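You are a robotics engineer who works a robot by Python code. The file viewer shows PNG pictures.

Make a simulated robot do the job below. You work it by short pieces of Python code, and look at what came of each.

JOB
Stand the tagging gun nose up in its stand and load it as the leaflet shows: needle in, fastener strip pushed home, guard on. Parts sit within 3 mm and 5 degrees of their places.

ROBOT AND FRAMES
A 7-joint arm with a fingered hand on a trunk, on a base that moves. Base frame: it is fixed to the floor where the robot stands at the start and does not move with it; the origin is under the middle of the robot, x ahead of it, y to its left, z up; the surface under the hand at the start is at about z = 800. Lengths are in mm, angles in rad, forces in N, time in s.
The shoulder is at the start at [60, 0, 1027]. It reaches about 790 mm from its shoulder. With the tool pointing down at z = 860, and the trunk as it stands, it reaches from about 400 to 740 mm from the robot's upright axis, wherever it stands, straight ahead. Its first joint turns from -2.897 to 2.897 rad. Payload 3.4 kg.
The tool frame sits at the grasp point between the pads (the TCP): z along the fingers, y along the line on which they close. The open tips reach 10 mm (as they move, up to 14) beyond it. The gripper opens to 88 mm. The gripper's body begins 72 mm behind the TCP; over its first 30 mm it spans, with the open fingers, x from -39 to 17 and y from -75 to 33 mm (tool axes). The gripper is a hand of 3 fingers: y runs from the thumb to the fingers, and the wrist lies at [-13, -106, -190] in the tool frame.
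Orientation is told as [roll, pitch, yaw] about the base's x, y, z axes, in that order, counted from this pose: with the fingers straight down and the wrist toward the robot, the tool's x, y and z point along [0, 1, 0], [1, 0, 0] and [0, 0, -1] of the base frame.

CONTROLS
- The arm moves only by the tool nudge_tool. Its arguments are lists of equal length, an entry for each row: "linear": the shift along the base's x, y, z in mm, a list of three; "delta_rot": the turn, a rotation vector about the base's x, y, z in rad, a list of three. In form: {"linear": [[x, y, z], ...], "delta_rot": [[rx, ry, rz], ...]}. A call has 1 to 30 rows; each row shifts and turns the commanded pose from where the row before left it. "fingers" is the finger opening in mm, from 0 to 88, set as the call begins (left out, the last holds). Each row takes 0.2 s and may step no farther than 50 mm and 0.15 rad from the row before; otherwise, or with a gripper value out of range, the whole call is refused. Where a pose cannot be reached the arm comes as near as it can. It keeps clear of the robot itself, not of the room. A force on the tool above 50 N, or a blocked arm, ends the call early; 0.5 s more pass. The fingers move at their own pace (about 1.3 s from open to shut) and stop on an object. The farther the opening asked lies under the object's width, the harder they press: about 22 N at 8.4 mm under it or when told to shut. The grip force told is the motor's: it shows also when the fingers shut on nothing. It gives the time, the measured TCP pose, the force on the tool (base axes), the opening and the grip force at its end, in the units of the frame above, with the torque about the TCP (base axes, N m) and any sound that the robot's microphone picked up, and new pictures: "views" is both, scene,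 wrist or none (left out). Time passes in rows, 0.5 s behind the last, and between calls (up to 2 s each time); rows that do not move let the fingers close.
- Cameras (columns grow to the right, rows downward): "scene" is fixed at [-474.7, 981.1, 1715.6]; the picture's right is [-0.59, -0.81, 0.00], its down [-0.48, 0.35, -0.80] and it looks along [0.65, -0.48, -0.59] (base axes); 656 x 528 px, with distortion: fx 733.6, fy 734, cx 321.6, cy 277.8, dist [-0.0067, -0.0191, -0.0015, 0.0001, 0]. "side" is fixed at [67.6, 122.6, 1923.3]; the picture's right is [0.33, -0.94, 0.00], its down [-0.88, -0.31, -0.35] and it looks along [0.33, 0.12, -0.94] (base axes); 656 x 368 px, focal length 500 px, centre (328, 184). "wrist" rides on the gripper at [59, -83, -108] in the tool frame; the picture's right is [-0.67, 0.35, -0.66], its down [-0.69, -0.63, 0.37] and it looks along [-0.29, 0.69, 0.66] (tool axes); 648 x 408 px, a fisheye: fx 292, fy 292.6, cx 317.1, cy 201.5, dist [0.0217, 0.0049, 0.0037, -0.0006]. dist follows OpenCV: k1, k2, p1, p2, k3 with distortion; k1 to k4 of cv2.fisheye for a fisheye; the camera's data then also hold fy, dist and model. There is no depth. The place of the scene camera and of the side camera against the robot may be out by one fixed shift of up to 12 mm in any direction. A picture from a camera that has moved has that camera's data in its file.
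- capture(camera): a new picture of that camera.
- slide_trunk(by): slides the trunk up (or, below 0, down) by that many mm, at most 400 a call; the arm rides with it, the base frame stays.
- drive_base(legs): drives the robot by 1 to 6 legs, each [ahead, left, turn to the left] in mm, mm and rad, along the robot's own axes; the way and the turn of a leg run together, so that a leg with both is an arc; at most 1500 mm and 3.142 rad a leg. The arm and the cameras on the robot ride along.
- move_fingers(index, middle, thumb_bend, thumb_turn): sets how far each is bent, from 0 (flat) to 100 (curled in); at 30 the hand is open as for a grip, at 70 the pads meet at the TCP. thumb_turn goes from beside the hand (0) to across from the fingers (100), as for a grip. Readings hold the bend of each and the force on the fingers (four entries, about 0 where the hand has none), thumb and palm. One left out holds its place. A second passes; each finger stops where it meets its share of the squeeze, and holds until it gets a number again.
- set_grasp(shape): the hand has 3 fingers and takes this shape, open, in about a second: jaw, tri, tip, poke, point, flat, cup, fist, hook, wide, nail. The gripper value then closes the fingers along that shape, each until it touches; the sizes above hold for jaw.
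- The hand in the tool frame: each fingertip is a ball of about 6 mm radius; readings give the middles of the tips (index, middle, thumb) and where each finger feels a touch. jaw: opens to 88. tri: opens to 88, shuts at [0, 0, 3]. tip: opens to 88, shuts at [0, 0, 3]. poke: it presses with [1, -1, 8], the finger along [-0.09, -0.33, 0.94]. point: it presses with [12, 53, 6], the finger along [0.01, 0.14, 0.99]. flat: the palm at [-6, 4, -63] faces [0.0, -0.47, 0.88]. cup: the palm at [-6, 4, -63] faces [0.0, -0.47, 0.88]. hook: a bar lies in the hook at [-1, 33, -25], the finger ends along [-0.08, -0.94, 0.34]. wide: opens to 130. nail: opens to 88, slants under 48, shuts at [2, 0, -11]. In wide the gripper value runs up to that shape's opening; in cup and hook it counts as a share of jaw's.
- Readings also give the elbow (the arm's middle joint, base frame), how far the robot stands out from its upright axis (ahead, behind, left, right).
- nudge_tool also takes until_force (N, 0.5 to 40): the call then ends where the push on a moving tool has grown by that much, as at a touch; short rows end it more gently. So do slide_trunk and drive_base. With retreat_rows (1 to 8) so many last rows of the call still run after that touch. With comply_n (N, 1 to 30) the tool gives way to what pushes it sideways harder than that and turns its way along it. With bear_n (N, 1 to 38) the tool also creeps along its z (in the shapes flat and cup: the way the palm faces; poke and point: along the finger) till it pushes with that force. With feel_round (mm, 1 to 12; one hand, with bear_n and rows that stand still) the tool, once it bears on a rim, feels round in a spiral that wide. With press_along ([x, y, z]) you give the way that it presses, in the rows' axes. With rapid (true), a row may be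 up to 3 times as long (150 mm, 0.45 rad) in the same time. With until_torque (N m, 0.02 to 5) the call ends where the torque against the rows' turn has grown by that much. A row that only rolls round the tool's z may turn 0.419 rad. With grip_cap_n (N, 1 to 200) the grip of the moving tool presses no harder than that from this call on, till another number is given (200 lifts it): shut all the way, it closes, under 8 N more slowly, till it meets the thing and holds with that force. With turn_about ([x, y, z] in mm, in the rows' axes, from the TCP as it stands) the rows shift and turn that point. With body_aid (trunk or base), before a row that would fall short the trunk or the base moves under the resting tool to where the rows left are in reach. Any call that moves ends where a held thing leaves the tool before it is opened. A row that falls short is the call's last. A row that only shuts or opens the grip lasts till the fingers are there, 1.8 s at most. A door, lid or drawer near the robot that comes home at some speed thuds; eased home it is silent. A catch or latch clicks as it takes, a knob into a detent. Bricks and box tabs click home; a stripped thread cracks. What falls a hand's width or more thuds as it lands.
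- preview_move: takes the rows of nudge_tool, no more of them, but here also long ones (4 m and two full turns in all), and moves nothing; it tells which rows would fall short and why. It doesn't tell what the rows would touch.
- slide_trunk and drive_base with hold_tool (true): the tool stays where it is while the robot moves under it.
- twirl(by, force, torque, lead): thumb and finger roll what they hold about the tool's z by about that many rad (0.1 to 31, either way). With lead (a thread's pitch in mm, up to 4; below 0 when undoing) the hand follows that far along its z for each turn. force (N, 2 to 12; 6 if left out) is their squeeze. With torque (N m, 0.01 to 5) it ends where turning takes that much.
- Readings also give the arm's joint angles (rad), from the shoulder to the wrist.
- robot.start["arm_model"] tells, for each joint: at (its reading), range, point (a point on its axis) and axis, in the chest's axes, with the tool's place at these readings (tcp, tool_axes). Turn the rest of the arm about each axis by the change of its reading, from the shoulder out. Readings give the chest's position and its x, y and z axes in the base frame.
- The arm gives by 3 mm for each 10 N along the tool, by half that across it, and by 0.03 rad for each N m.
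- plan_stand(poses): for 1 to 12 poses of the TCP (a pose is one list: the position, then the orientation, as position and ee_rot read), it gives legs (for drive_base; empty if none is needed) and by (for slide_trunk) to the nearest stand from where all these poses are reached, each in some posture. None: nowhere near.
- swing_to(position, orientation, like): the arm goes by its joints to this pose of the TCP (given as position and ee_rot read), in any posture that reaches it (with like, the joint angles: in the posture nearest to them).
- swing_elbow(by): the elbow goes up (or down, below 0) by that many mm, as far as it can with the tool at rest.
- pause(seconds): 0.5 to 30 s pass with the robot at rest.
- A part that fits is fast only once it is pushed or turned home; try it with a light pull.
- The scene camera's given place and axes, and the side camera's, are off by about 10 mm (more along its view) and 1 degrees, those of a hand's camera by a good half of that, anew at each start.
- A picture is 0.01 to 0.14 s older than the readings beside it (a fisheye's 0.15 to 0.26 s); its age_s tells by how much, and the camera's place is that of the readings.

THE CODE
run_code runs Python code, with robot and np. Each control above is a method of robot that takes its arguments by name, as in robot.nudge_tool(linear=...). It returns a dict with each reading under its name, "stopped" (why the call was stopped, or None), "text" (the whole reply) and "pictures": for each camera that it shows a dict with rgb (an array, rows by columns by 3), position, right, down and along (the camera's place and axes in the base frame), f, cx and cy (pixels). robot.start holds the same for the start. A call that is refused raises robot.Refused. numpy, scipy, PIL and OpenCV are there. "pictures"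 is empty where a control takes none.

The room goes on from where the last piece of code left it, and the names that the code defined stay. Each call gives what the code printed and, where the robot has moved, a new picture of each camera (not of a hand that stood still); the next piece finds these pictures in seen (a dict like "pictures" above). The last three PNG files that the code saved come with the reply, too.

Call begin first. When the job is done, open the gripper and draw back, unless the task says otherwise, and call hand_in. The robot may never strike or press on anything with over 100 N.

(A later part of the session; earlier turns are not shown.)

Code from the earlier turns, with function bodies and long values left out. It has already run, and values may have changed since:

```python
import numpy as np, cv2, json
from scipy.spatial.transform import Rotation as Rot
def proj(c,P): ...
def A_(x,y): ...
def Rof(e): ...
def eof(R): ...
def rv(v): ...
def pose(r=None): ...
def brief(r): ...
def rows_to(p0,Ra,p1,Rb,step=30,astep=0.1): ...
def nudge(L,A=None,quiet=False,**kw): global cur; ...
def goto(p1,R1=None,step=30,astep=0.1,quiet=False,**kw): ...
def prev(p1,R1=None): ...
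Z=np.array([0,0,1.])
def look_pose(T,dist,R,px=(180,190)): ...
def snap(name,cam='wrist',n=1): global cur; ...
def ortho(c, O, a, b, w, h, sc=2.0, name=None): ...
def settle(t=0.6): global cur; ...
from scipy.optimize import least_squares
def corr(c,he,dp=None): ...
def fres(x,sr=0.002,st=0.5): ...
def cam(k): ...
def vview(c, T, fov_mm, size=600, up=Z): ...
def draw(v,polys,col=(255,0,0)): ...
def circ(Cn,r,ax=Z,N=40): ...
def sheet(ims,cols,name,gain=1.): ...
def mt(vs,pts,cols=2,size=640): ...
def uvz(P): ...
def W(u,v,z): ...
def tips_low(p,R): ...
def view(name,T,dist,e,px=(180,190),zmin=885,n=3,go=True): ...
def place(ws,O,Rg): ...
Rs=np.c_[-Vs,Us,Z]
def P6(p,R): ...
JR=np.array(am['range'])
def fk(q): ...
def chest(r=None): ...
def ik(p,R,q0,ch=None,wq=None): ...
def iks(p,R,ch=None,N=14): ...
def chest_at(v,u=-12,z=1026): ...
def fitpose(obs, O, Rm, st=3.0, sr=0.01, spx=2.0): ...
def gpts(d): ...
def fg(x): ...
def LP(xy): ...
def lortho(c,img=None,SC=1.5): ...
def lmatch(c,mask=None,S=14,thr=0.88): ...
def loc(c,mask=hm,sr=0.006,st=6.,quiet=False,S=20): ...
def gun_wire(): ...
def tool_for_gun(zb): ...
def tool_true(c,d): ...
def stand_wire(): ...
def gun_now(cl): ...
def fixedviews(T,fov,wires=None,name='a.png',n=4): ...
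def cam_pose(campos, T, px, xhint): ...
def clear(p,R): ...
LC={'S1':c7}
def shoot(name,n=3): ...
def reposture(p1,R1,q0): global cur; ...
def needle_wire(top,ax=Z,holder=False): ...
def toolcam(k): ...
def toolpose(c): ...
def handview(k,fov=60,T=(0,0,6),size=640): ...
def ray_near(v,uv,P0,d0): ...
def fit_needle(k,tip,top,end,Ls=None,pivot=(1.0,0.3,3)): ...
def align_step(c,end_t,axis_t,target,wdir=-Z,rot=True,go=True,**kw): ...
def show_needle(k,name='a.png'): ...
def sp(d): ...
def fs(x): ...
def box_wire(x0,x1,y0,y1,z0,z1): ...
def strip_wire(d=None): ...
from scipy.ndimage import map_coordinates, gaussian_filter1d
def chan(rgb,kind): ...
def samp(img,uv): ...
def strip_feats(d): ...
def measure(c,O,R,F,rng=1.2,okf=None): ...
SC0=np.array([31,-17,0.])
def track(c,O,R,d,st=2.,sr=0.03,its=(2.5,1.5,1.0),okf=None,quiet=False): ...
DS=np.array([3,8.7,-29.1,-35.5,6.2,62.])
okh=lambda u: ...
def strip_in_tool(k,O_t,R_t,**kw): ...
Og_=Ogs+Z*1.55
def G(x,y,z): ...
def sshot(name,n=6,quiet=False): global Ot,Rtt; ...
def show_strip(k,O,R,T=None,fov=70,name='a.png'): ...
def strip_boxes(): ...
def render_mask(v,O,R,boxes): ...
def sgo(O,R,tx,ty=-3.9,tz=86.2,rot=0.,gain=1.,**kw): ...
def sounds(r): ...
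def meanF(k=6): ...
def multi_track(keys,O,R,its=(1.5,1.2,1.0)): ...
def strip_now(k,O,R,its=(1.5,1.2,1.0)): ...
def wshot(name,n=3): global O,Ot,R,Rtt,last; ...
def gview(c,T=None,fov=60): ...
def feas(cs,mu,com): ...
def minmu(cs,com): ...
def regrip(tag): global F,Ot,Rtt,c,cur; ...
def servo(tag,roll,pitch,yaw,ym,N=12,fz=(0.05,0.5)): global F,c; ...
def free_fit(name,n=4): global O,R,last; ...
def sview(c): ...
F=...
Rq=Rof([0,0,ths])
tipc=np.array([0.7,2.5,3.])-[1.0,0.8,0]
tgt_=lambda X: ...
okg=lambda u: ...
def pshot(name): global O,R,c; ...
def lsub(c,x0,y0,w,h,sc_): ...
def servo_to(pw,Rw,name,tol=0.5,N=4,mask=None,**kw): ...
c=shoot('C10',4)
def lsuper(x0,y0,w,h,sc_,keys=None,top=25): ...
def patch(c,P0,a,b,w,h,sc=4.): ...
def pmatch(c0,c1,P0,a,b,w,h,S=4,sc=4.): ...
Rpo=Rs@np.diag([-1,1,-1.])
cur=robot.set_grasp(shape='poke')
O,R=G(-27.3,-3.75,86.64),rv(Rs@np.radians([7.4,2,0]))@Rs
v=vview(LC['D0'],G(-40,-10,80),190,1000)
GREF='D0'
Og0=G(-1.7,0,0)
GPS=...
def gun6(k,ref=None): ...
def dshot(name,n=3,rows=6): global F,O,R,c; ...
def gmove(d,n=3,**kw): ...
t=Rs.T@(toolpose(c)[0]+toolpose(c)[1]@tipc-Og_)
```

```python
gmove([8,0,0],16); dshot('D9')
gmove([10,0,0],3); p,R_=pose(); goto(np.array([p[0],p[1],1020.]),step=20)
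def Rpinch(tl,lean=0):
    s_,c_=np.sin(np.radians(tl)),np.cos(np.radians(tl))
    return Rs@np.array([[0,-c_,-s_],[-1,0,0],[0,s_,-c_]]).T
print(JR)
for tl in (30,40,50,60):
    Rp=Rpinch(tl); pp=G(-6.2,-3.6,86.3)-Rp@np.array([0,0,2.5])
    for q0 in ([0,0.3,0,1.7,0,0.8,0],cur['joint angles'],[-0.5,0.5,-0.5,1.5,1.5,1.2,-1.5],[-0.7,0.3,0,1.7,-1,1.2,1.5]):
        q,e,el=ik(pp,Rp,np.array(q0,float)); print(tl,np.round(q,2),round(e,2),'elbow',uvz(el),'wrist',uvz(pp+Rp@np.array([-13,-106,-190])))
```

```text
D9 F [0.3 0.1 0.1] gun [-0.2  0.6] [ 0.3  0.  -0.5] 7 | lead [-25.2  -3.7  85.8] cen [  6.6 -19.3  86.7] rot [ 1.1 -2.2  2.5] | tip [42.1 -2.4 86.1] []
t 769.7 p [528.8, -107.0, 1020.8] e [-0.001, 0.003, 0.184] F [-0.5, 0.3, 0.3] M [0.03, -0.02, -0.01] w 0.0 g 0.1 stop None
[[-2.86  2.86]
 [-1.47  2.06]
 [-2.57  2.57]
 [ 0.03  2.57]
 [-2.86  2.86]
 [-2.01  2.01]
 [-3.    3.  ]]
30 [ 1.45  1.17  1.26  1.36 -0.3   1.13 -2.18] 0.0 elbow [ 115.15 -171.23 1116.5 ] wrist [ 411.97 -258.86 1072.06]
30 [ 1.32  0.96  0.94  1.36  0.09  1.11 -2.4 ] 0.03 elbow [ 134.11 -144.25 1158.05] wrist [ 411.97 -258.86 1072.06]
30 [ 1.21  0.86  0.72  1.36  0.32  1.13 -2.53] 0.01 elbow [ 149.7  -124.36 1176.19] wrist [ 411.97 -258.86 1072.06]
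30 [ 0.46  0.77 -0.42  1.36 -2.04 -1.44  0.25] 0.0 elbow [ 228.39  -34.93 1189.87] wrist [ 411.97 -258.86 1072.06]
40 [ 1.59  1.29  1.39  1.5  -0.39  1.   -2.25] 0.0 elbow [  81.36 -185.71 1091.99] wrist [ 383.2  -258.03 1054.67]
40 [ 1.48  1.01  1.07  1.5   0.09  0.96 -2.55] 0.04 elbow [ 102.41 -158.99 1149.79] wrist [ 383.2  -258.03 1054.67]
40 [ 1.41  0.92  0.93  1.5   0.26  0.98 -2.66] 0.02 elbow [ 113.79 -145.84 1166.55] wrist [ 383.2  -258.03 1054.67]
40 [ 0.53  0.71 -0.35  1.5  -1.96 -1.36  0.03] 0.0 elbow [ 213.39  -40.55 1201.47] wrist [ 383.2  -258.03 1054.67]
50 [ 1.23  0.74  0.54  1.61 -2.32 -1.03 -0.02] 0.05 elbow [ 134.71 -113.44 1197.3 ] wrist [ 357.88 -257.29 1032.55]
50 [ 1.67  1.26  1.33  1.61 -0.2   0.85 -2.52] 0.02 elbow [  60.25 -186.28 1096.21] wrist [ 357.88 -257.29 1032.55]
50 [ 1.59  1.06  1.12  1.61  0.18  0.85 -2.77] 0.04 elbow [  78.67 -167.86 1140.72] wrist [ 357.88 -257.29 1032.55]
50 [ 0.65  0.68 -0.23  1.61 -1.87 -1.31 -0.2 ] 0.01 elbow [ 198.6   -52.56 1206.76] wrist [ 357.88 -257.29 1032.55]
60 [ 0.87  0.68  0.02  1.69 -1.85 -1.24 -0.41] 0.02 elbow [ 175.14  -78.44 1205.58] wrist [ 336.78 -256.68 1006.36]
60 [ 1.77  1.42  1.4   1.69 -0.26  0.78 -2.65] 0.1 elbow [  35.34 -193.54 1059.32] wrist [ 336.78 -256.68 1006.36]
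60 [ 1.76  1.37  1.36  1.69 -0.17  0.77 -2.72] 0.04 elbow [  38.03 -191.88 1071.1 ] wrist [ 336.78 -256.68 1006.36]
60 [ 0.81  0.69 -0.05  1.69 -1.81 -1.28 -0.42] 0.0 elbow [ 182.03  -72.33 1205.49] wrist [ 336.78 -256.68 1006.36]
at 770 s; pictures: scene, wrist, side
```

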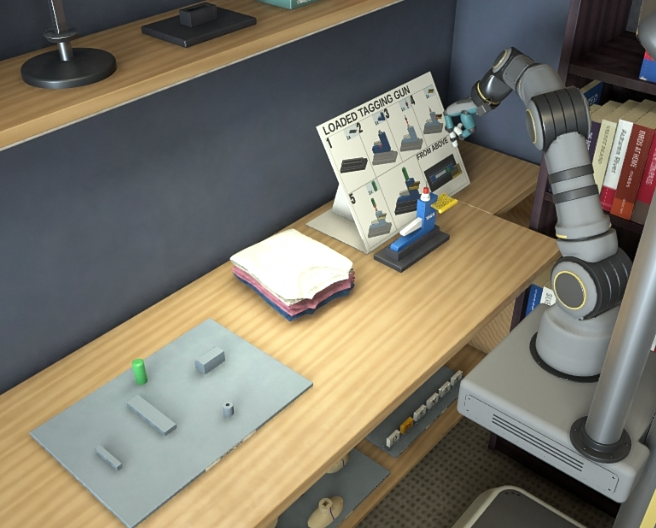

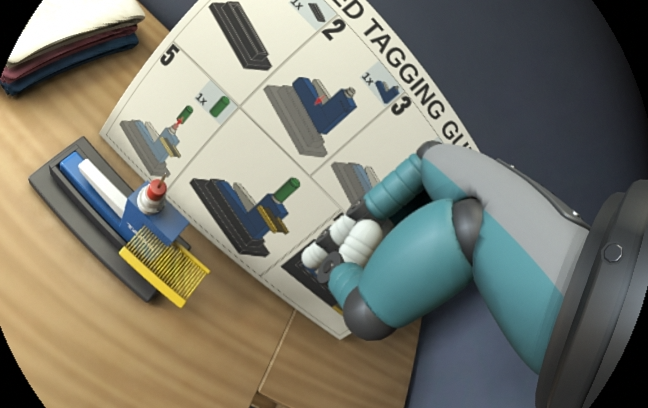

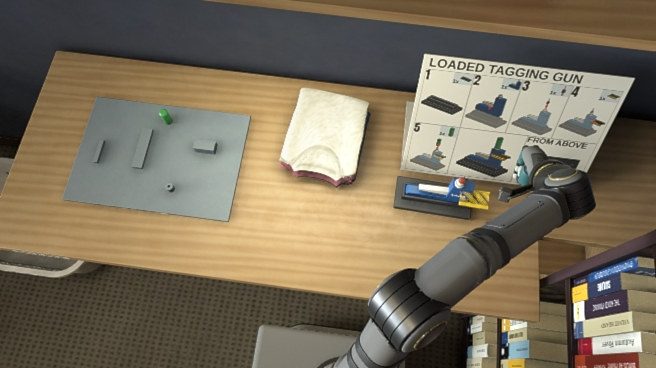

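```python
goto(G(60,-5,110),Rpo,step=20,quiet=True); settle(); dshot('D10')
goto(G(50,-25,215),Rpo,step=20,quiet=True)
cur=robot.set_grasp(shape='wide'); r=nudge([[0,0,0]]*3,fingers=105); print(r['fingertips'],r['bend'])
r=nudge([[0,0,0]]*3,fingers=83); print(r['fingertips'],r['bend'])
r=nudge([[0,0,0]]*3,fingers=70); print(r['fingertips'],r['bend'])
r=nudge([[0,0,0]]*3,fingers=105); print(r['fingertips'],r['bend'])
Rp=Rpinch(42); pp=G(-6.2,-3.6,86.3)-Rp@np.array([0,0,2.5])
ppre=pp-Rp[:,2]*70+Z*40
print(uvz(ppre)); prev(ppre,Rp)
```

```text
D10 F [ 0.  -0.3 -0.1] gun [-0.6  0.7] [-0.4  0.1 -0.8] 6 | lead [-24.9  -3.6  87.1] cen [  6.2 -20.2  84.6] rot [7.7 0.3 0.5] | tip [ 59.6  -1.6 106.6] []
t 777.2 p [510.6, -108.4, 1027.6] e [0.005, -0.006, 0.174] F [-0.3, 0.2, -0.6] M [-0.01, 0.02, 0.0] w 104.9 g 0.1 stop None
[[4.9, 56.5, -3.2], [-8.3, 58.8, -2.8], [-0.1, -59.2, -3.9]] [25.0, 25.0, 0.0, 99.0]
t 778.6 p [510.6, -108.4, 1027.6] e [0.005, -0.006, 0.174] F [-0.6, -0.3, 1.2] M [-0.02, 0.01, 0.01] w 80.3 g 0.1 stop None
[[5.8, 47.8, 3.3], [-8.2, 48.0, 3.3], [0.3, -48.8, 1.8]] [32.0, 32.0, 34.0, 97.0]
t 780.2 p [510.6, -108.4, 1027.6] e [0.005, -0.006, 0.174] F [-0.4, 1.2, 0.3] M [-0.02, 0.01, 0.02] w 68.9 g 0.1 stop None
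[[5.0, 40.0, 3.3], [-8.8, 40.9, 4.3], [0.1, -41.4, 3.1]] [38.0, 38.0, 39.0, 99.0]
t 781.6 p [510.6, -108.4, 1027.6] e [0.005, -0.006, 0.174] F [-0.6, -0.3, -1.0] M [0.02, 0.0, 0.0] w 106.2 g 0.0 stop None
[[5.8, 58.1, -2.3], [-8.9, 58.2, -0.7], [0.7, -58.8, -2.5]] [25.0, 24.0, 0.0, 100.0]
[ 451.51 -153.96  992.73]
every row is in reach
fingertips at the last pose, as now bent (base frame): [[458.0, -4.0, 991.0], [469.0, -1.0, 999.0], [483.0, -118.0, 995.0]]
at 782 s; pictures: scene, wrist, side
```

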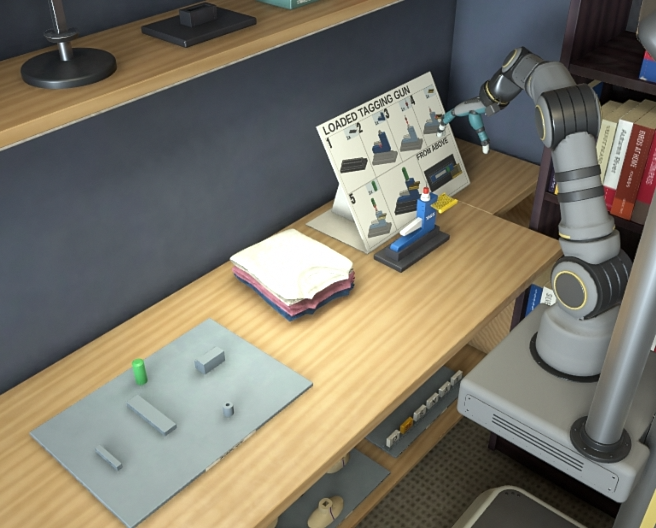

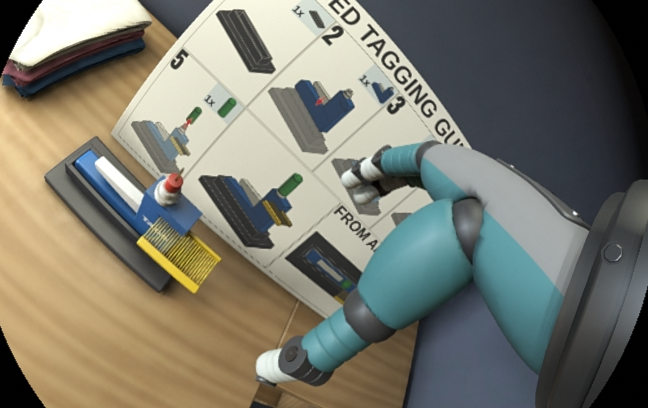

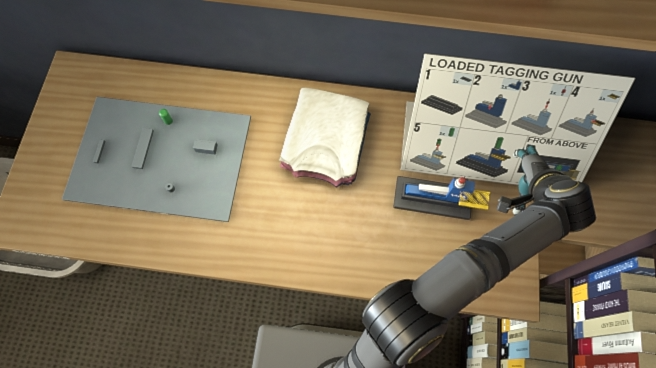

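```python
Oe,Re=O.copy(),R.copy(); print('rail end',Rs.T@(O+R@np.array([62,0,0])-Og_))
p0,Ra=pose(); w_=Rot.from_matrix(Rp@Ra.T).as_rotvec(); pq=ppre+Z*25
for f_ in (0.25,0.5,0.75,1.0):
    r=goto(p0+(pq-p0)*f_,rv(w_*f_)@Ra,step=20,astep=0.07,quiet=True); pt,Rt=pose()
    print(f_,r['stopped'],r['joint angles'],'elbow',uvz(np.array(r['elbow'])),'wrist',uvz(pt+Rt@np.array([-13,-106,-190])),r['stands out'])
    if r['stopped'] or uvz(np.array(r['elbow']))[1]<-230: break
```

```text
rail end [34.81 -4.07 86.55]
0.25 None [0.393, 0.325, -0.478, 1.59, 0.97, 0.99, -1.663] elbow [ 146.07    9.99 1264.5 ] wrist [ 344.35 -223.15 1199.59] [548.0, 257.0, 278.0, 341.0]
0.5 None [0.485, 0.314, -0.407, 1.635, 1.075, 1.133, -2.149] elbow [ 140.75   -0.74 1261.6 ] wrist [ 330.98 -235.46 1187.82] [531.0, 257.0, 278.0, 350.0]
0.75 None [0.562, 0.342, -0.356, 1.641, 1.1, 1.311, -2.594] elbow [ 143.91   -7.13 1260.7 ] wrist [ 325.35 -245.66 1173.5 ] [506.0, 257.0, 278.0, 364.0]
1.0 None [0.565, 0.393, -0.372, 1.593, 1.063, 1.496, -2.978] elbow [ 155.52  -13.14 1253.5 ] wrist [ 330.96 -256.83 1167.55] [476.0, 257.0, 278.0, 377.0]
at 789 s; pictures: scene, wrist, side
```

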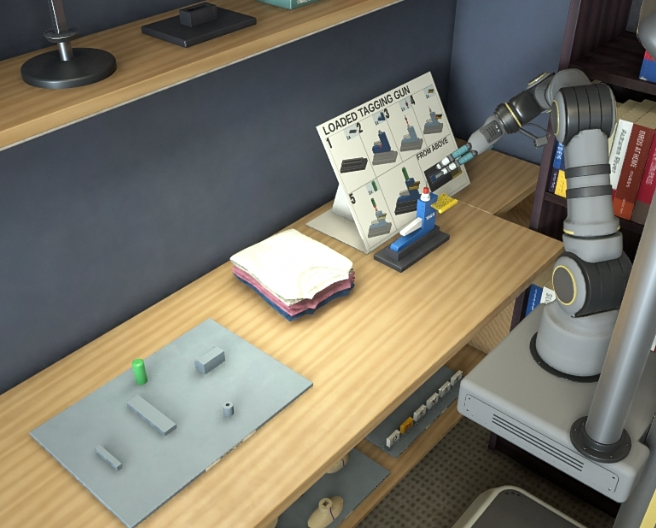

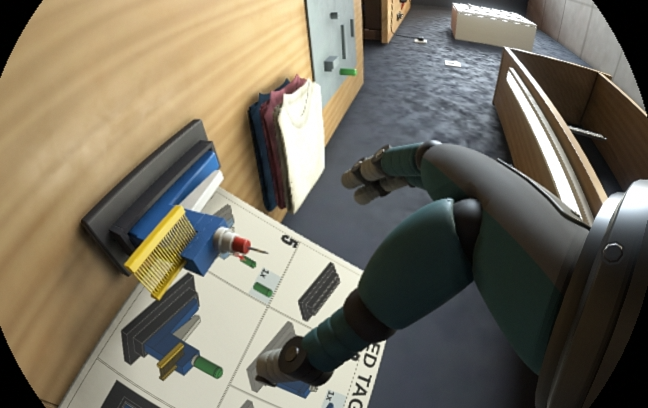

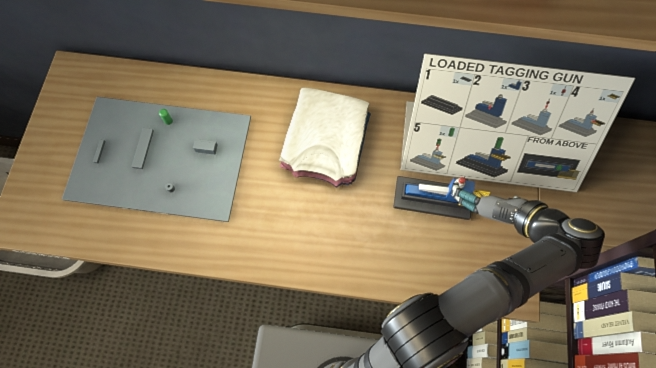

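```python
pp=G(-6.6,-4.2,86.5)-Rp@np.array([0,0,2.5])
prev(pp,Rp)
r=goto(pp-Rp[:,2]*70,Rp,step=12,until_force=4); print(r['joint angles'],uvz(np.array(r['elbow'])),r['stands out'])
r=goto(pp-Rp[:,2]*35,Rp,step=8,until_force=3); print(r['joint angles'],uvz(np.array(r['elbow'])),r['stands out'])
hw=np.full((408,648),255,np.uint8)
cv2.fillPoly(hw,[np.array([(330,130),(450,130),(648,160),(648,408),(520,408),(470,300),(340,400),(245,400),(245,335),(340,270),(330,215)],np.int32)],0)
settle(); snap('E0',n=3); c,_=loc(cam('E0'),mask=hw); LC['E0']=c; pt,Rt=toolpose(c); print(Rs.T@(pt-pp),Rp.T@(pt-pp),np.degrees(Rot.from_matrix(Rt@Rp.T).as_rotvec()))
v=vview(c,G(-5,-10,92),130,800); draw(v,place(strip_wire(),Oe,Re)); sheet([v],1,'a.png',1.3)
```

```text
every row is in reach
fingertips at the last pose, as now bent (base frame): [[503.0, 8.0, 901.0], [514.0, 11.0, 909.0], [527.0, -107.0, 904.0]]
t 791.8 p [470.6, -55.4, 952.7] e [-0.73, -0.001, 1.747] F [-0.3, 0.7, -0.3] M [0.04, -0.01, 0.01] w 106.2 g 0.1 stop None
[1.127, 0.478, 0.326, 1.689, 0.846, 1.227, -3.011] [ 124.38  -63.11 1240.4 ] [475.0, 257.0, 278.0, 374.0]
t 793.9 p [499.4, -54.8, 927.2] e [-0.739, -0.005, 1.747] F [-0.3, -0.3, 0.3] M [0.0, -0.04, 0.03] w 106.2 g 0.1 stop None
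[1.079, 0.602, 0.33, 1.595, 0.84, 1.173, -3.011] [ 143.73  -80.46 1222.1 ] [503.0, 257.0, 278.0, 379.0]
loc n 12 med px 0.03 rot mrad [ 0.23 -1.55 -0.15] shift [-1.22  1.05 -1.31] sd [0.45 0.81 1.1 ]
[  1.81 -22.94  25.24] [  0.16  -1.81 -34.11] [ 0.21 -0.63 -0.01]
at 794 s; pictures: scene, wrist, side, a.png
```

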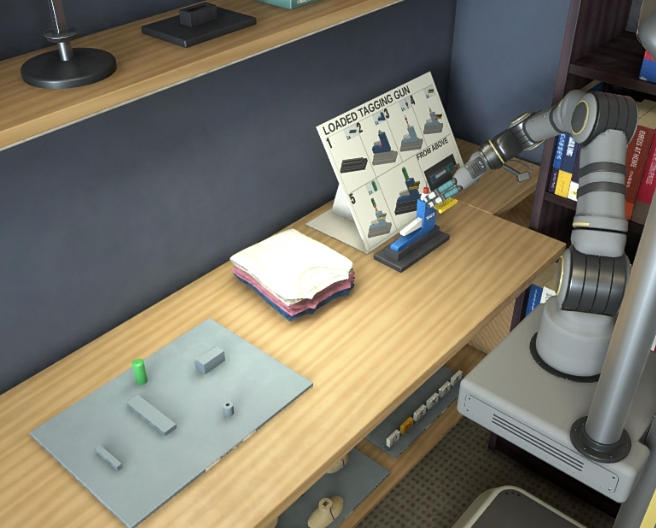

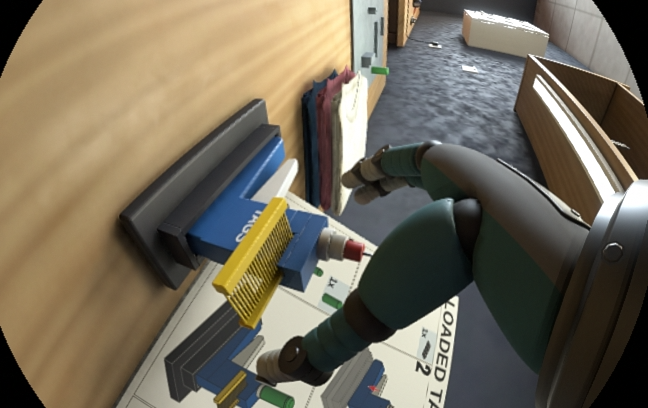

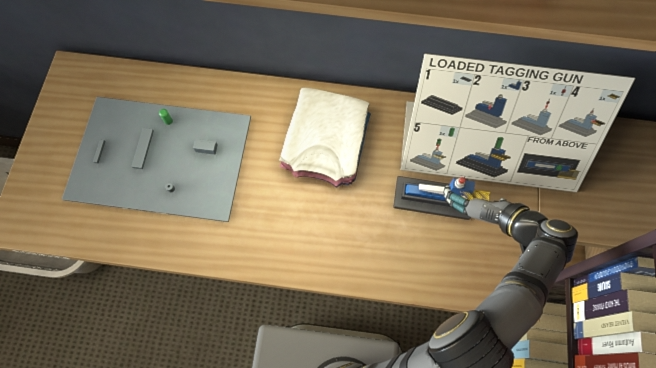

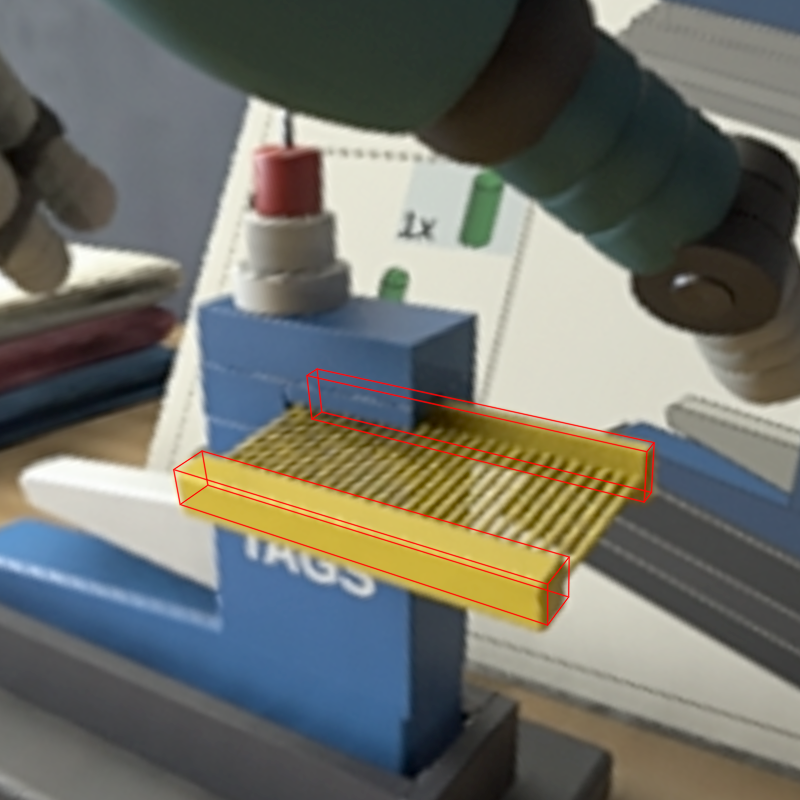

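```python
pp=Oe+Re@np.array([62,0,0])-Rp@np.array([-0.8,-42.2,2.2])
print(Rs.T@(pp-Og_))
def eshot(name):
    global c
    settle(); snap(name,n=3); c,_=loc(cam(name),mask=hw); LC[name]=c; pt,Rt=toolpose(c)
    print(name,'rail end in tool',Rt.T@(Oe+Re@np.array([62,0,0])-pt),'F',cur['ft_force'],cur['finger forces']); return pt,Rt
for back in (18,6,0):
    d=pp-Rp[:,2]*back-pt; n_=max(3,int(np.linalg.norm(d)/3)); r=nudge([d/n_]*n_,until_force=2.5); pt,Rt=eshot('E1')
    if r['stopped']: break
v=vview(c,G(10,-10,92),110,800); draw(v,place(strip_wire(),Oe,Re)); sheet([v],1,'a.png',1.3)
```

```text
[-7.39 -6.14 87.65]
t 795.9 p [507.9, -50.5, 915.4] e [-0.743, -0.003, 1.749] F [-0.6, 1.0, 0.0] M [0.02, 0.04, 0.03] w 106.2 g 0.0 stop None
loc n 13 med px 0.02 rot mrad [-0.54 -1.24 -0.11] shift [-1.22  1.1  -0.22] sd [0.43 0.7  0.92]
E1 rail end in tool [ -1.67 -42.64  21.95] F [0.1, 0.5, -0.2] [0.1, 0.1, 0.0, 0.0, 0.0, 0.1]
t 797.7 p [518.2, -50.7, 904.2] e [-0.741, -0.004, 1.746] F [0.3, 0.3, -0.1] M [-0.02, 0.0, -0.05] w 106.2 g 0.0 stop None
loc n 13 med px 0.04 rot mrad [-0.68 -1.75  0.11] shift [-1.69  0.57 -0.77] sd [0.42 0.64 0.87]
E1 rail end in tool [ -0.65 -40.61   6.99] F [-0.4, -0.1, 0.7] [0.0, 0.0, 0.0, 0.0, 0.1, 0.0]
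t 799.3 p [521.4, -48.3, 902.1] e [-0.741, -0.004, 1.746] F [-0.5, 1.3, 0.2] M [0.01, 0.01, 0.03] w 106.2 g 0.0 stop None
loc n 13 med px 0.02 rot mrad [-1.36 -1.1   0.71] shift [-2.71  0.8  -0.29] sd [0.41 0.62 0.83]
E1 rail end in tool [  0.23 -42.95   2.5 ] F [0.1, 0.2, 0.9] [0.0, 0.1, 0.1, 0.0, 0.0, 0.1]
at 800 s; pictures: scene, wrist, side, a.png
```

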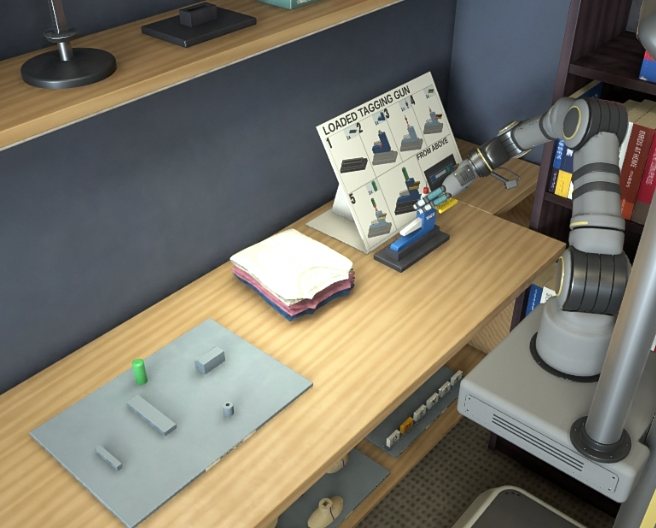

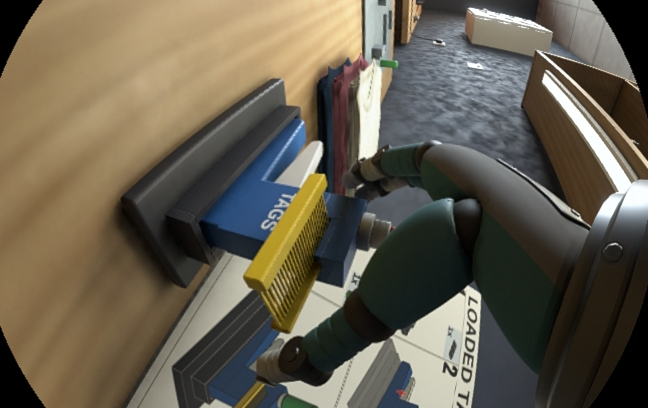

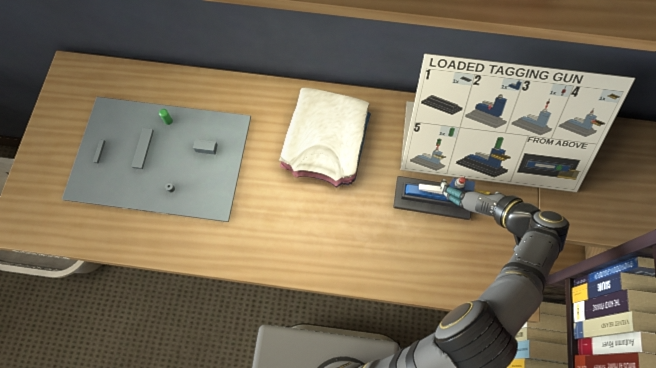

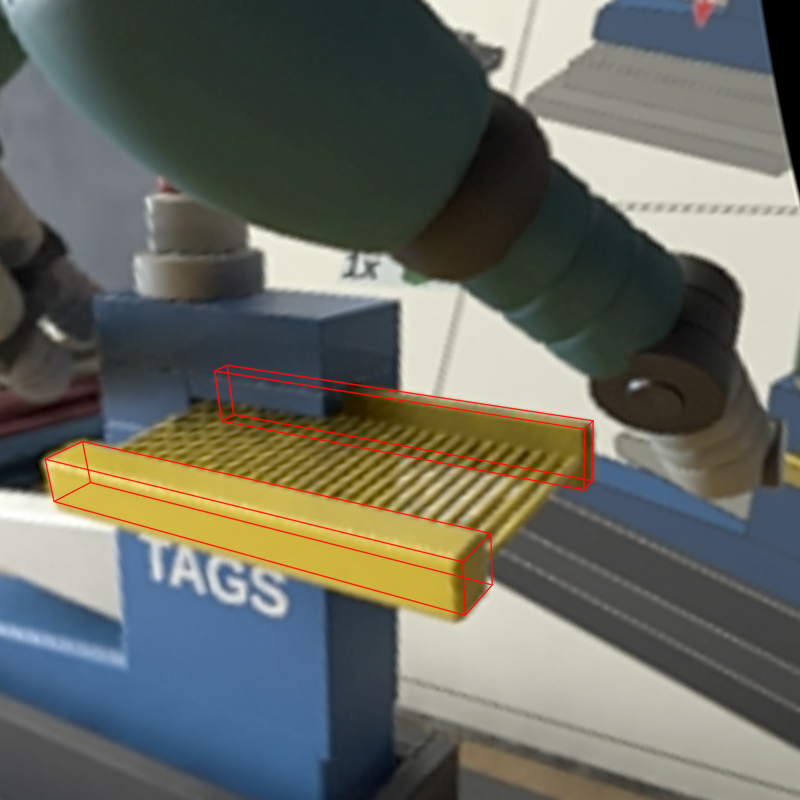

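```python
def tv(k,T=(0,-30,2),fov=80,size=640):
    return vview(toolcam(k),np.array(T,float),fov,size,up=Rp.T@Z)
r=nudge([[0,0,0]]*5,fingers=88,grip_cap_n=4); print(r['fingertips'],r['finger forces'],r.get('touch'),sounds(r))
pt,Rt=eshot('E2')
r=nudge([[0,0,0]]*10,fingers=70,grip_cap_n=4); print(r['fingertips'],r['finger forces'],r.get('touch'),Rs.T@np.array(r['mean force']),sounds(r))
pt,Rt=eshot('E3')
sheet([tv('E2'),tv('E3')],2,'a.png',1.4)
```

```text
t 801.7 p [521.0, -48.3, 901.9] e [-0.741, -0.004, 1.746] F [0.4, 0.4, 0.4] M [-0.01, 0.0, -0.01] w 82.4 g 0.1 stop None
[[4.9, 48.8, 1.8], [-8.9, 50.4, 2.6], [-0.9, -49.8, 1.1]] [0.3, 0.0, 0.1, 0.0, 0.1, 0.0] None []
loc n 13 med px 0.03 rot mrad [-1.2  -1.05  0.78] shift [-2.69  0.79 -0.22] sd [0.42 0.62 0.84]
E2 rail end in tool [ -0.14 -43.04   2.67] F [-0.1, -0.2, -0.2] [0.3, 0.0, 0.0, 0.1, 0.0, 0.1]
t 809.3 p [521.1, -48.6, 901.9] e [-0.741, -0.003, 1.745] F [-0.2, -1.0, 0.0] M [-0.04, -0.06, -0.06] w 77.5 g 4.3 stop None
[[5.7, 45.9, 2.9], [-8.6, 46.3, 3.5], [0.4, -46.3, 1.5]] [2.9, 1.8, 0.0, 0.0, 5.6, 0.0] [[4.8, 41.4, -4.1], [-9.3, 41.7, 5.0], [-0.9, -41.1, 3.1]] [ 0.83 -0.32  0.03] []
loc n 13 med px 0.03 rot mrad [-1.29 -0.85  0.1 ] shift [-2.79  0.87 -0.2 ] sd [0.41 0.62 0.82]
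E3 rail end in tool [ -0.13 -42.72   2.79] F [0.2, 0.2, -0.8] [2.9, 1.8, 0.0, 0.0, 5.3, 0.0]
at 810 s; pictures: scene, wrist, side, a.png
```

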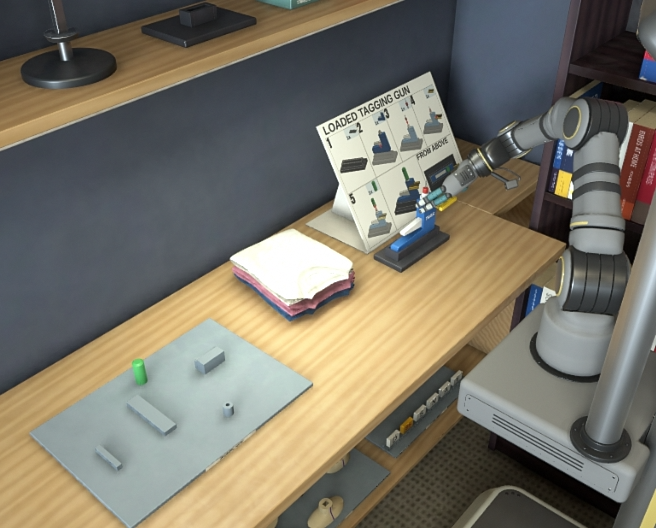

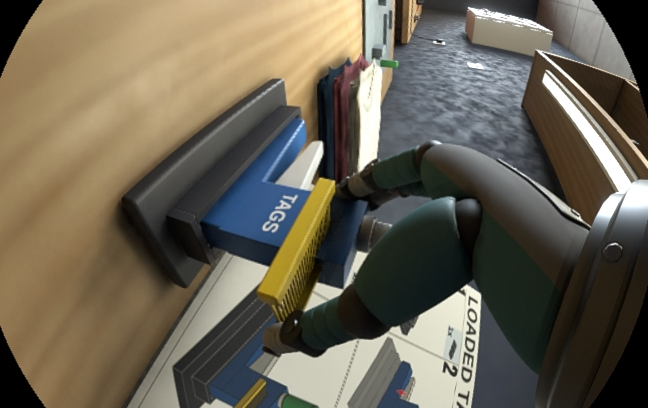

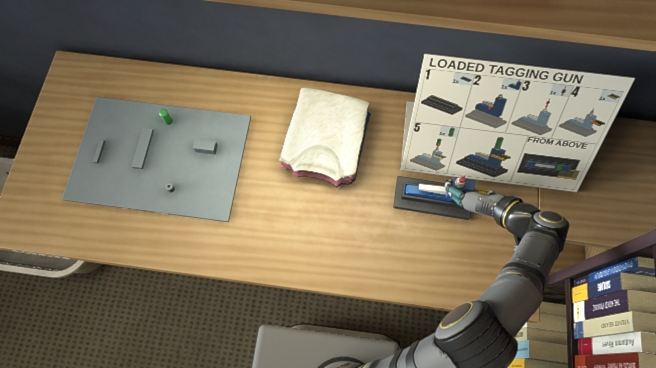

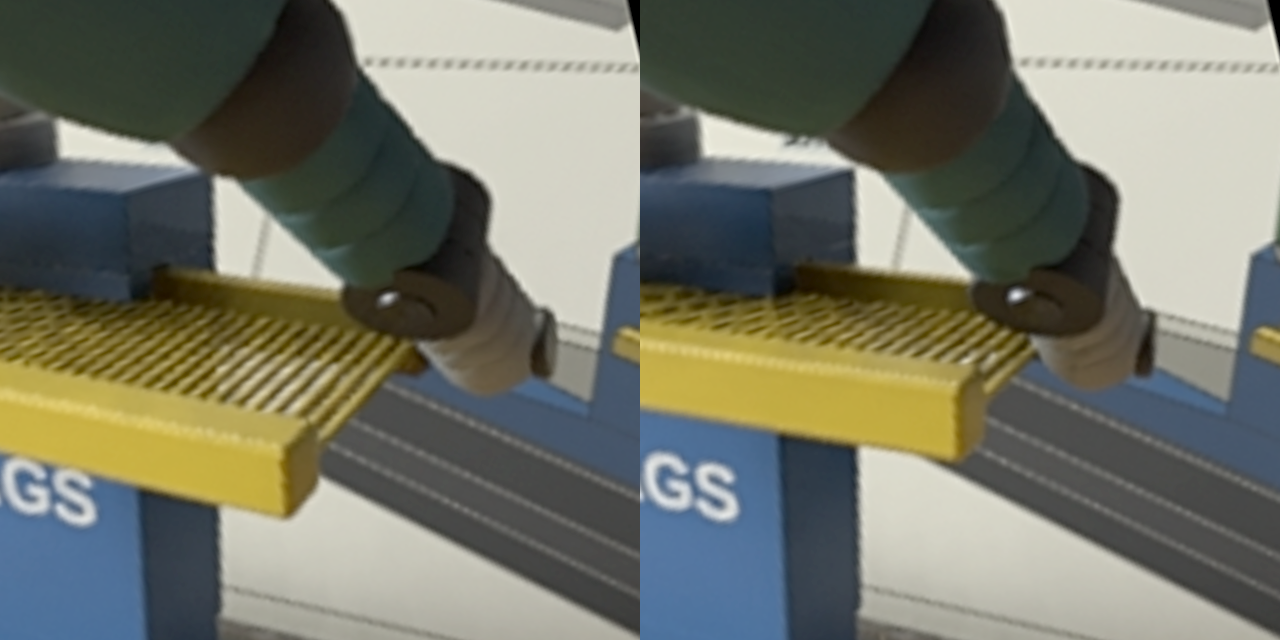

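```python
vs=[tv('E3',(5,-5,2),100)]
for cap in (8,12,16,30):
    r=nudge([[0,0,0]]*8,fingers=55,grip_cap_n=cap); print('   ',r['fingertips'],r['finger forces'],r.get('touch'),Rs.T@np.array(r['mean force']),sounds(r))
    snap('E4_%d'%cap,n=3); vs.append(tv('E4_%d'%cap,(5,-5,2),100))
    if r['gripper_width']<70 or r['stopped']: break
sheet([vs[0],vs[1],vs[-2],vs[-1]],2,'a.png',1.4)
```

```text
t 818.5 p [521.7, -48.5, 902.9] e [-0.741, -0.003, 1.746] F [-0.3, -0.5, 0.7] M [0.01, 0.01, 0.01] w 79.9 g 7.9 stop None
    [[5.4, 46.8, 2.8], [-8.6, 46.3, 3.5], [0.4, -46.3, 1.5]] [6.1, 2.8, 0.0, 0.0, 9.0, 0.1] [[3.2, 41.3, -1.9], [-10.3, 40.9, 4.3], [1.3, -42.4, 2.6]] [ 0.34 -0.54  1.  ] []
t 820.4 p [521.9, -48.6, 902.7] e [-0.741, 0.0, 1.747] F [-0.1, -0.6, 1.1] M [-0.08, 0.0, -0.01] w 78.4 g 12.3 stop None
    [[5.0, 46.1, 3.6], [-10.3, 45.6, 4.1], [0.0, -45.9, 1.4]] [7.1, 4.4, 0.0, 0.1, 12.3, 0.0] [[4.7, 40.3, -2.0], [-9.9, 41.0, 3.7], [-0.3, -40.3, 3.0]] [ 0.41 -0.79  0.84] []
t 822.3 p [521.9, -48.8, 902.7] e [-0.741, 0.0, 1.746] F [0.5, -0.7, 0.3] M [-0.11, -0.02, -0.05] w 77.8 g 15.9 stop None
    [[5.7, 44.5, 3.3], [-8.8, 45.4, 3.8], [0.0, -45.9, 1.4]] [9.7, 5.4, 0.0, 0.0, 16.8, 0.0] [[5.0, 41.1, -2.0], [-9.4, 42.0, 3.6], [-0.5, -40.6, 3.2]] [ 0.94 -0.64  1.04] []
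t 824.2 p [521.6, -49.0, 903.3] e [-0.736, 0.002, 1.744] F [-0.5, -1.2, 1.8] M [-0.25, -0.04, -0.22] w 77.3 g 21.7 stop None
    [[4.6, 44.0, 3.0], [-8.8, 45.4, 3.8], [-0.3, -44.0, 3.2]] [11.6, 7.0, 0.1, 0.0, 22.8, 0.0] [[5.5, 40.7, 0.3], [-9.2, 41.5, 4.3], [0.3, -42.3, 4.8]] [ 1.17 -0.96  1.47] []
at 824 s; pictures: scene, wrist, side, a.png
```

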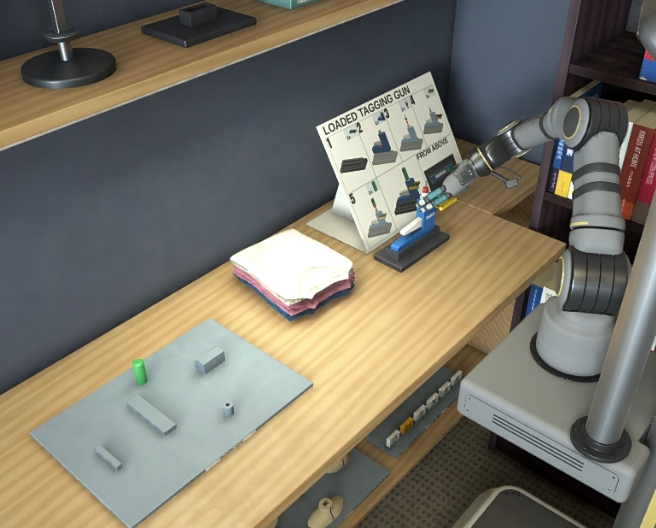

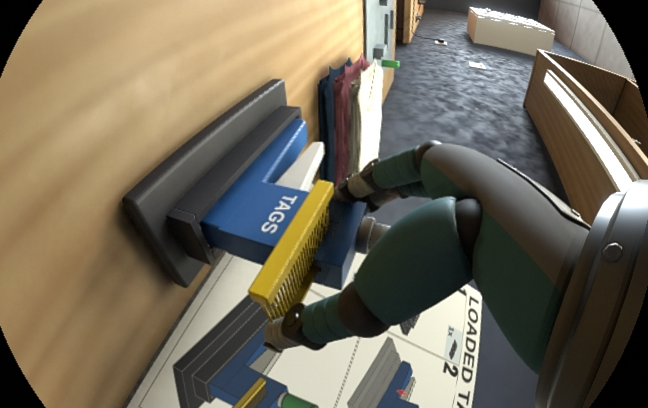

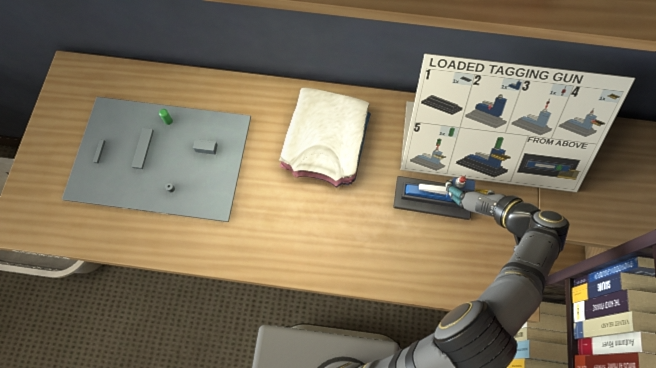

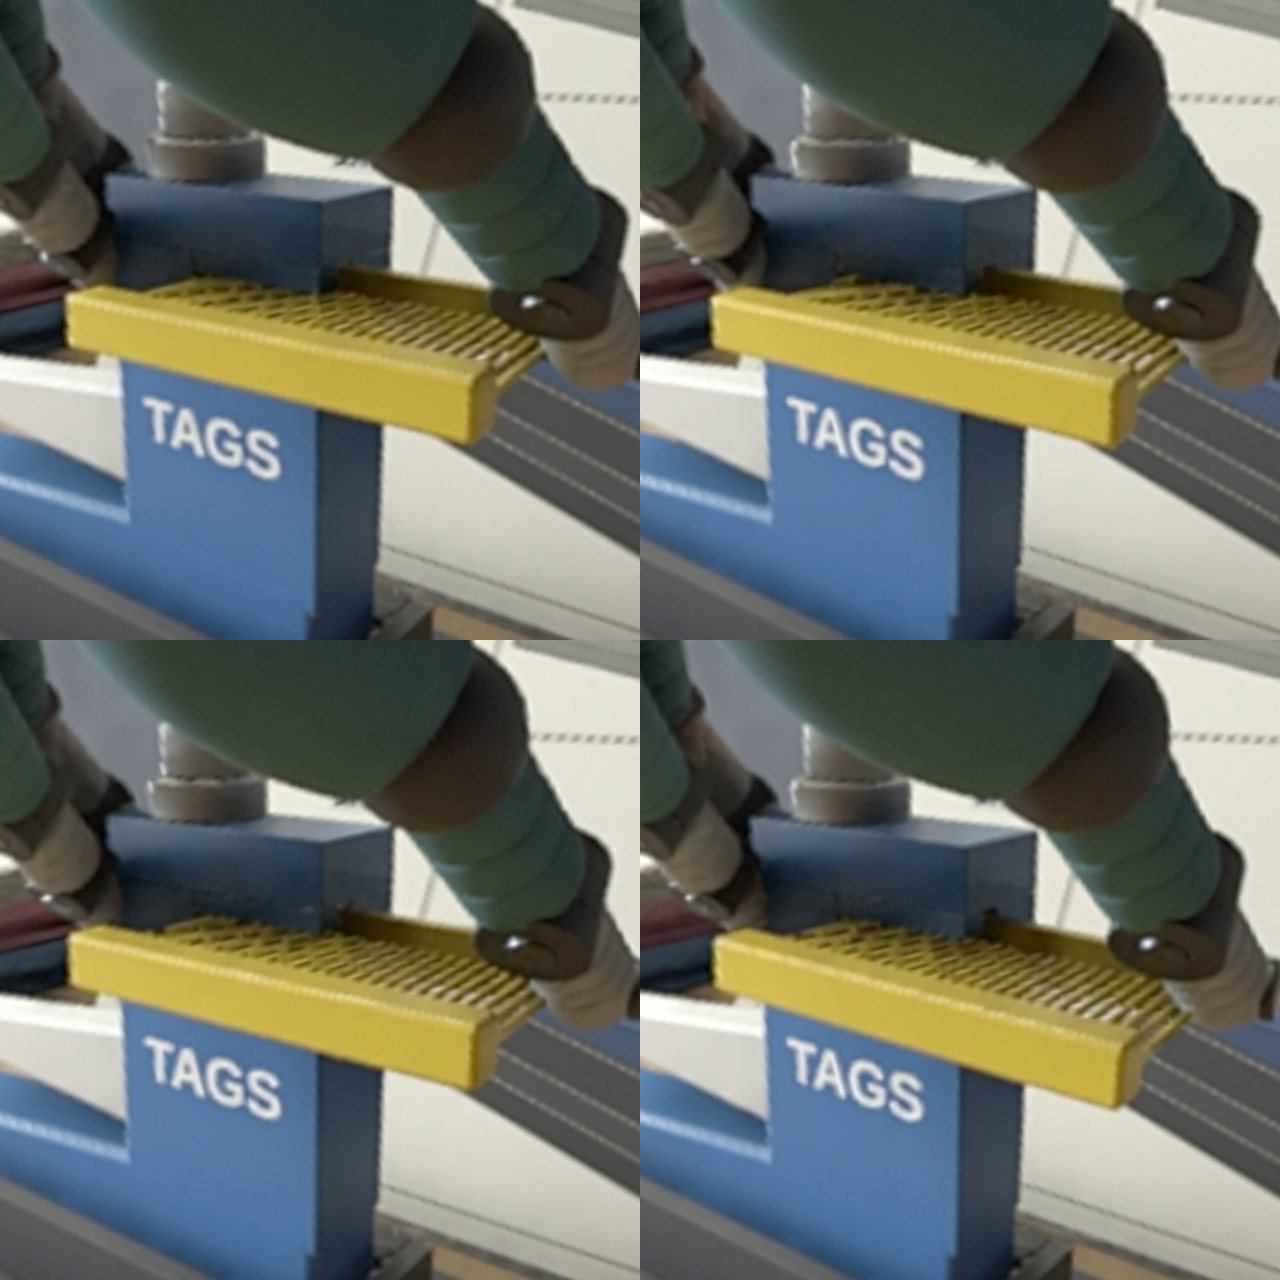

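```python
r=nudge([[0,0,0]]*8,fingers=55,grip_cap_n=14); print('   ',r['fingertips'],r['finger forces'],r.get('touch'),Rs.T@np.array(r['mean force']),sounds(r))
snap('E5',n=6)
# generic edge tracker in the tool frame
def seg_pts(segs,step=3.):
    out=[]
    for si,(a,b) in enumerate(segs):
        a=np.array(a,float); b=np.array(b,float); L_=np.linalg.norm(b-a); n_=max(1,int(L_/step))
        for t_ in (np.arange(n_)+.5)/n_: out.append((a+(b-a)*t_,(b-a)/L_,si))
    return out
def emeasure(c,O_,R_,pts,rng):
    im=c['rgb'].astype(np.float32); im=255*(im/255)**0.7; out=[]
    ss=np.arange(-rng-1,rng+1.001,0.125)
    for j,(P,D,si) in enumerate(pts):
        u0,u1=proj(c,[O_+R_@P,O_+R_@(P+D)]); t=u1-u0; s_=np.linalg.norm(t); t/=s_; nn=np.array([-t[1],t[0]])
        uv=(u0+ss[:,None,None]*nn+np.linspace(-1.2,1.2,7)[None,:,None]*s_*t).astype(np.float32)
        pr=np.stack([map_coordinates(im[...,ch],[uv[...,1],uv[...,0]],order=1).mean(1) for ch in range(3)],1)
        g=np.linalg.norm(gaussian_filter1d(pr,4,axis=0,order=1,mode='nearest'),axis=1)[8:-8]*8; i=np.argmax(g)
        if i==0 or i==len(g)-1 or g[i]<5: continue
        o=ss[8:-8][i]+0.0625*(g[i-1]-g[i+1])/(g[i-1]-2*g[i]+g[i+1]); out.append((j,u0+o*nn,nn))
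    return np.array([o[0] for o in out]),np.array([o[1] for o in out]),np.array([o[2] for o in out])
def etrack(c,O_,R_,segs,cen,its=(4,2.5,1.5),st=2.,sr=0.06,bias=None):
    pts=seg_pts(segs); P=np.array([p[0] for p in pts])-cen; si=np.array([p[2] for p in pts]); C0=O_+R_@cen; R00=R_; x_=np.zeros(6)
    b=np.zeros(len(segs)) if bias is None else bias
    for rng in its:
        j,uv,nn=emeasure(c,O_,R_,pts,rng)
        f=lambda x: np.r_[(((proj(c,C0+x[:3]+P[j]@(rv(x[3:])@R00).T)-uv)*nn).sum(1)-b[si[j]])/0.25,x[:3]/st,x[3:]/sr]
        so=least_squares(f,x_,loss='cauchy',x_scale='jac'); x_=so.x; R_=rv(x_[3:])@R00; O_=C0+x_[:3]-R_@cen
    res=so.fun[:-6]*.25
    return O_,R_,np.array([np.median(res[si[j]==s]) if (si[j]==s).any() else np.nan for s in range(len(segs))])
GSEG=[((-46,-11,40),(-46,-11,72)),((-46,-11,92),(-46,-11,101)),((0,-11,25),(0,-11,68)),((0,11,25),(0,11,70)),((0,11,93),(0,11,101)),((0,-11,91),(0,-11,101)),((-45,-11,102),(-1,-11,102)),((0,-10,102),(0,10,102)),((-14,11,102),(-1,11,102)),((-120,-11,29),(-50,-11,33.7))]
SSEG=[((2,-35.7,-3),(60,-35.7,-3)),((2,-35.7,3),(60,-35.7,3)),((1,-29.5,3),(10,-29.5,3)),((0,-35.7,-2.5),(0,-35.7,2.5)),((62,-35.7,-2.5),(62,-35.7,2.5)),((62,-29.5,-2.8),(62,-29.5,-0.5)),((62,-35,-3),(62,-30,-3)),((28,1.5,4),(50,1.5,4)),((62,-25,-0.6),(62,-10,-0.6))]
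Oq,Rq_,_,_=gun6('D10'); pt,Rt=toolpose(LC['E2'])
gO,gR=Rt.T@(Oq-pt),Rt.T@Rq_; sO,sR=Rt.T@(Oe-pt),Rt.T@Re
gO,gR,rg=etrack(toolcam('E2'),gO,gR,GSEG,np.array([-20,0,80.]),st=1,sr=0.01); print(rg)
sO,sR,rs=etrack(toolcam('E2'),sO,sR,SSEG,SC0,st=1,sr=0.01); print(rs)
def rel(gO,gR,sO,sR): return 'lead %s cen %s rot %s'%(np.round(gR.T@(sO-gO),1),np.round(gR.T@(sO+sR@SC0-gO),1),np.round(np.degrees(Rot.from_matrix(gR.T@sR).as_rotvec()),1))
print(rel(gO,gR,sO,sR))
v=tv('E2',(10,0,5),130,1000); draw(v,[gO+np.array(s)@gR.T for s in GSEG],(0,255,0)); draw(v,[sO+np.array(s)@sR.T for s in SSEG]); sheet([v],1,'a.png',1.4)
```

```text
t 827.9 p [521.7, -48.9, 903.2] e [-0.736, 0.0, 1.747] F [-0.7, -1.3, 1.9] M [-0.16, 0.0, -0.22] w 77.0 g 13.8 stop None
    [[5.4, 45.0, 3.3], [-9.8, 44.9, 4.1], [0.3, -43.9, 2.1]] [6.9, 5.3, 0.0, 0.1, 16.1, 0.1] [[5.0, 41.0, -1.1], [-10.0, 40.9, 3.9], [-0.2, -41.2, 4.3]] [ 1.18 -0.75  1.08] []
[-0.09 -0.43  0.2  -0.06  0.02 -0.04  0.05 -0.01 -0.01  0.02]
[-0.01  0.03  0.68   nan -2.73   nan   nan -0.04  0.04]
lead [-23.4 -11.3  88.9] cen [  7.4 -28.5  86.4] rot [ 6.3  1.2 -0.6]
at 828 s; pictures: scene, wrist, side, a.png
```

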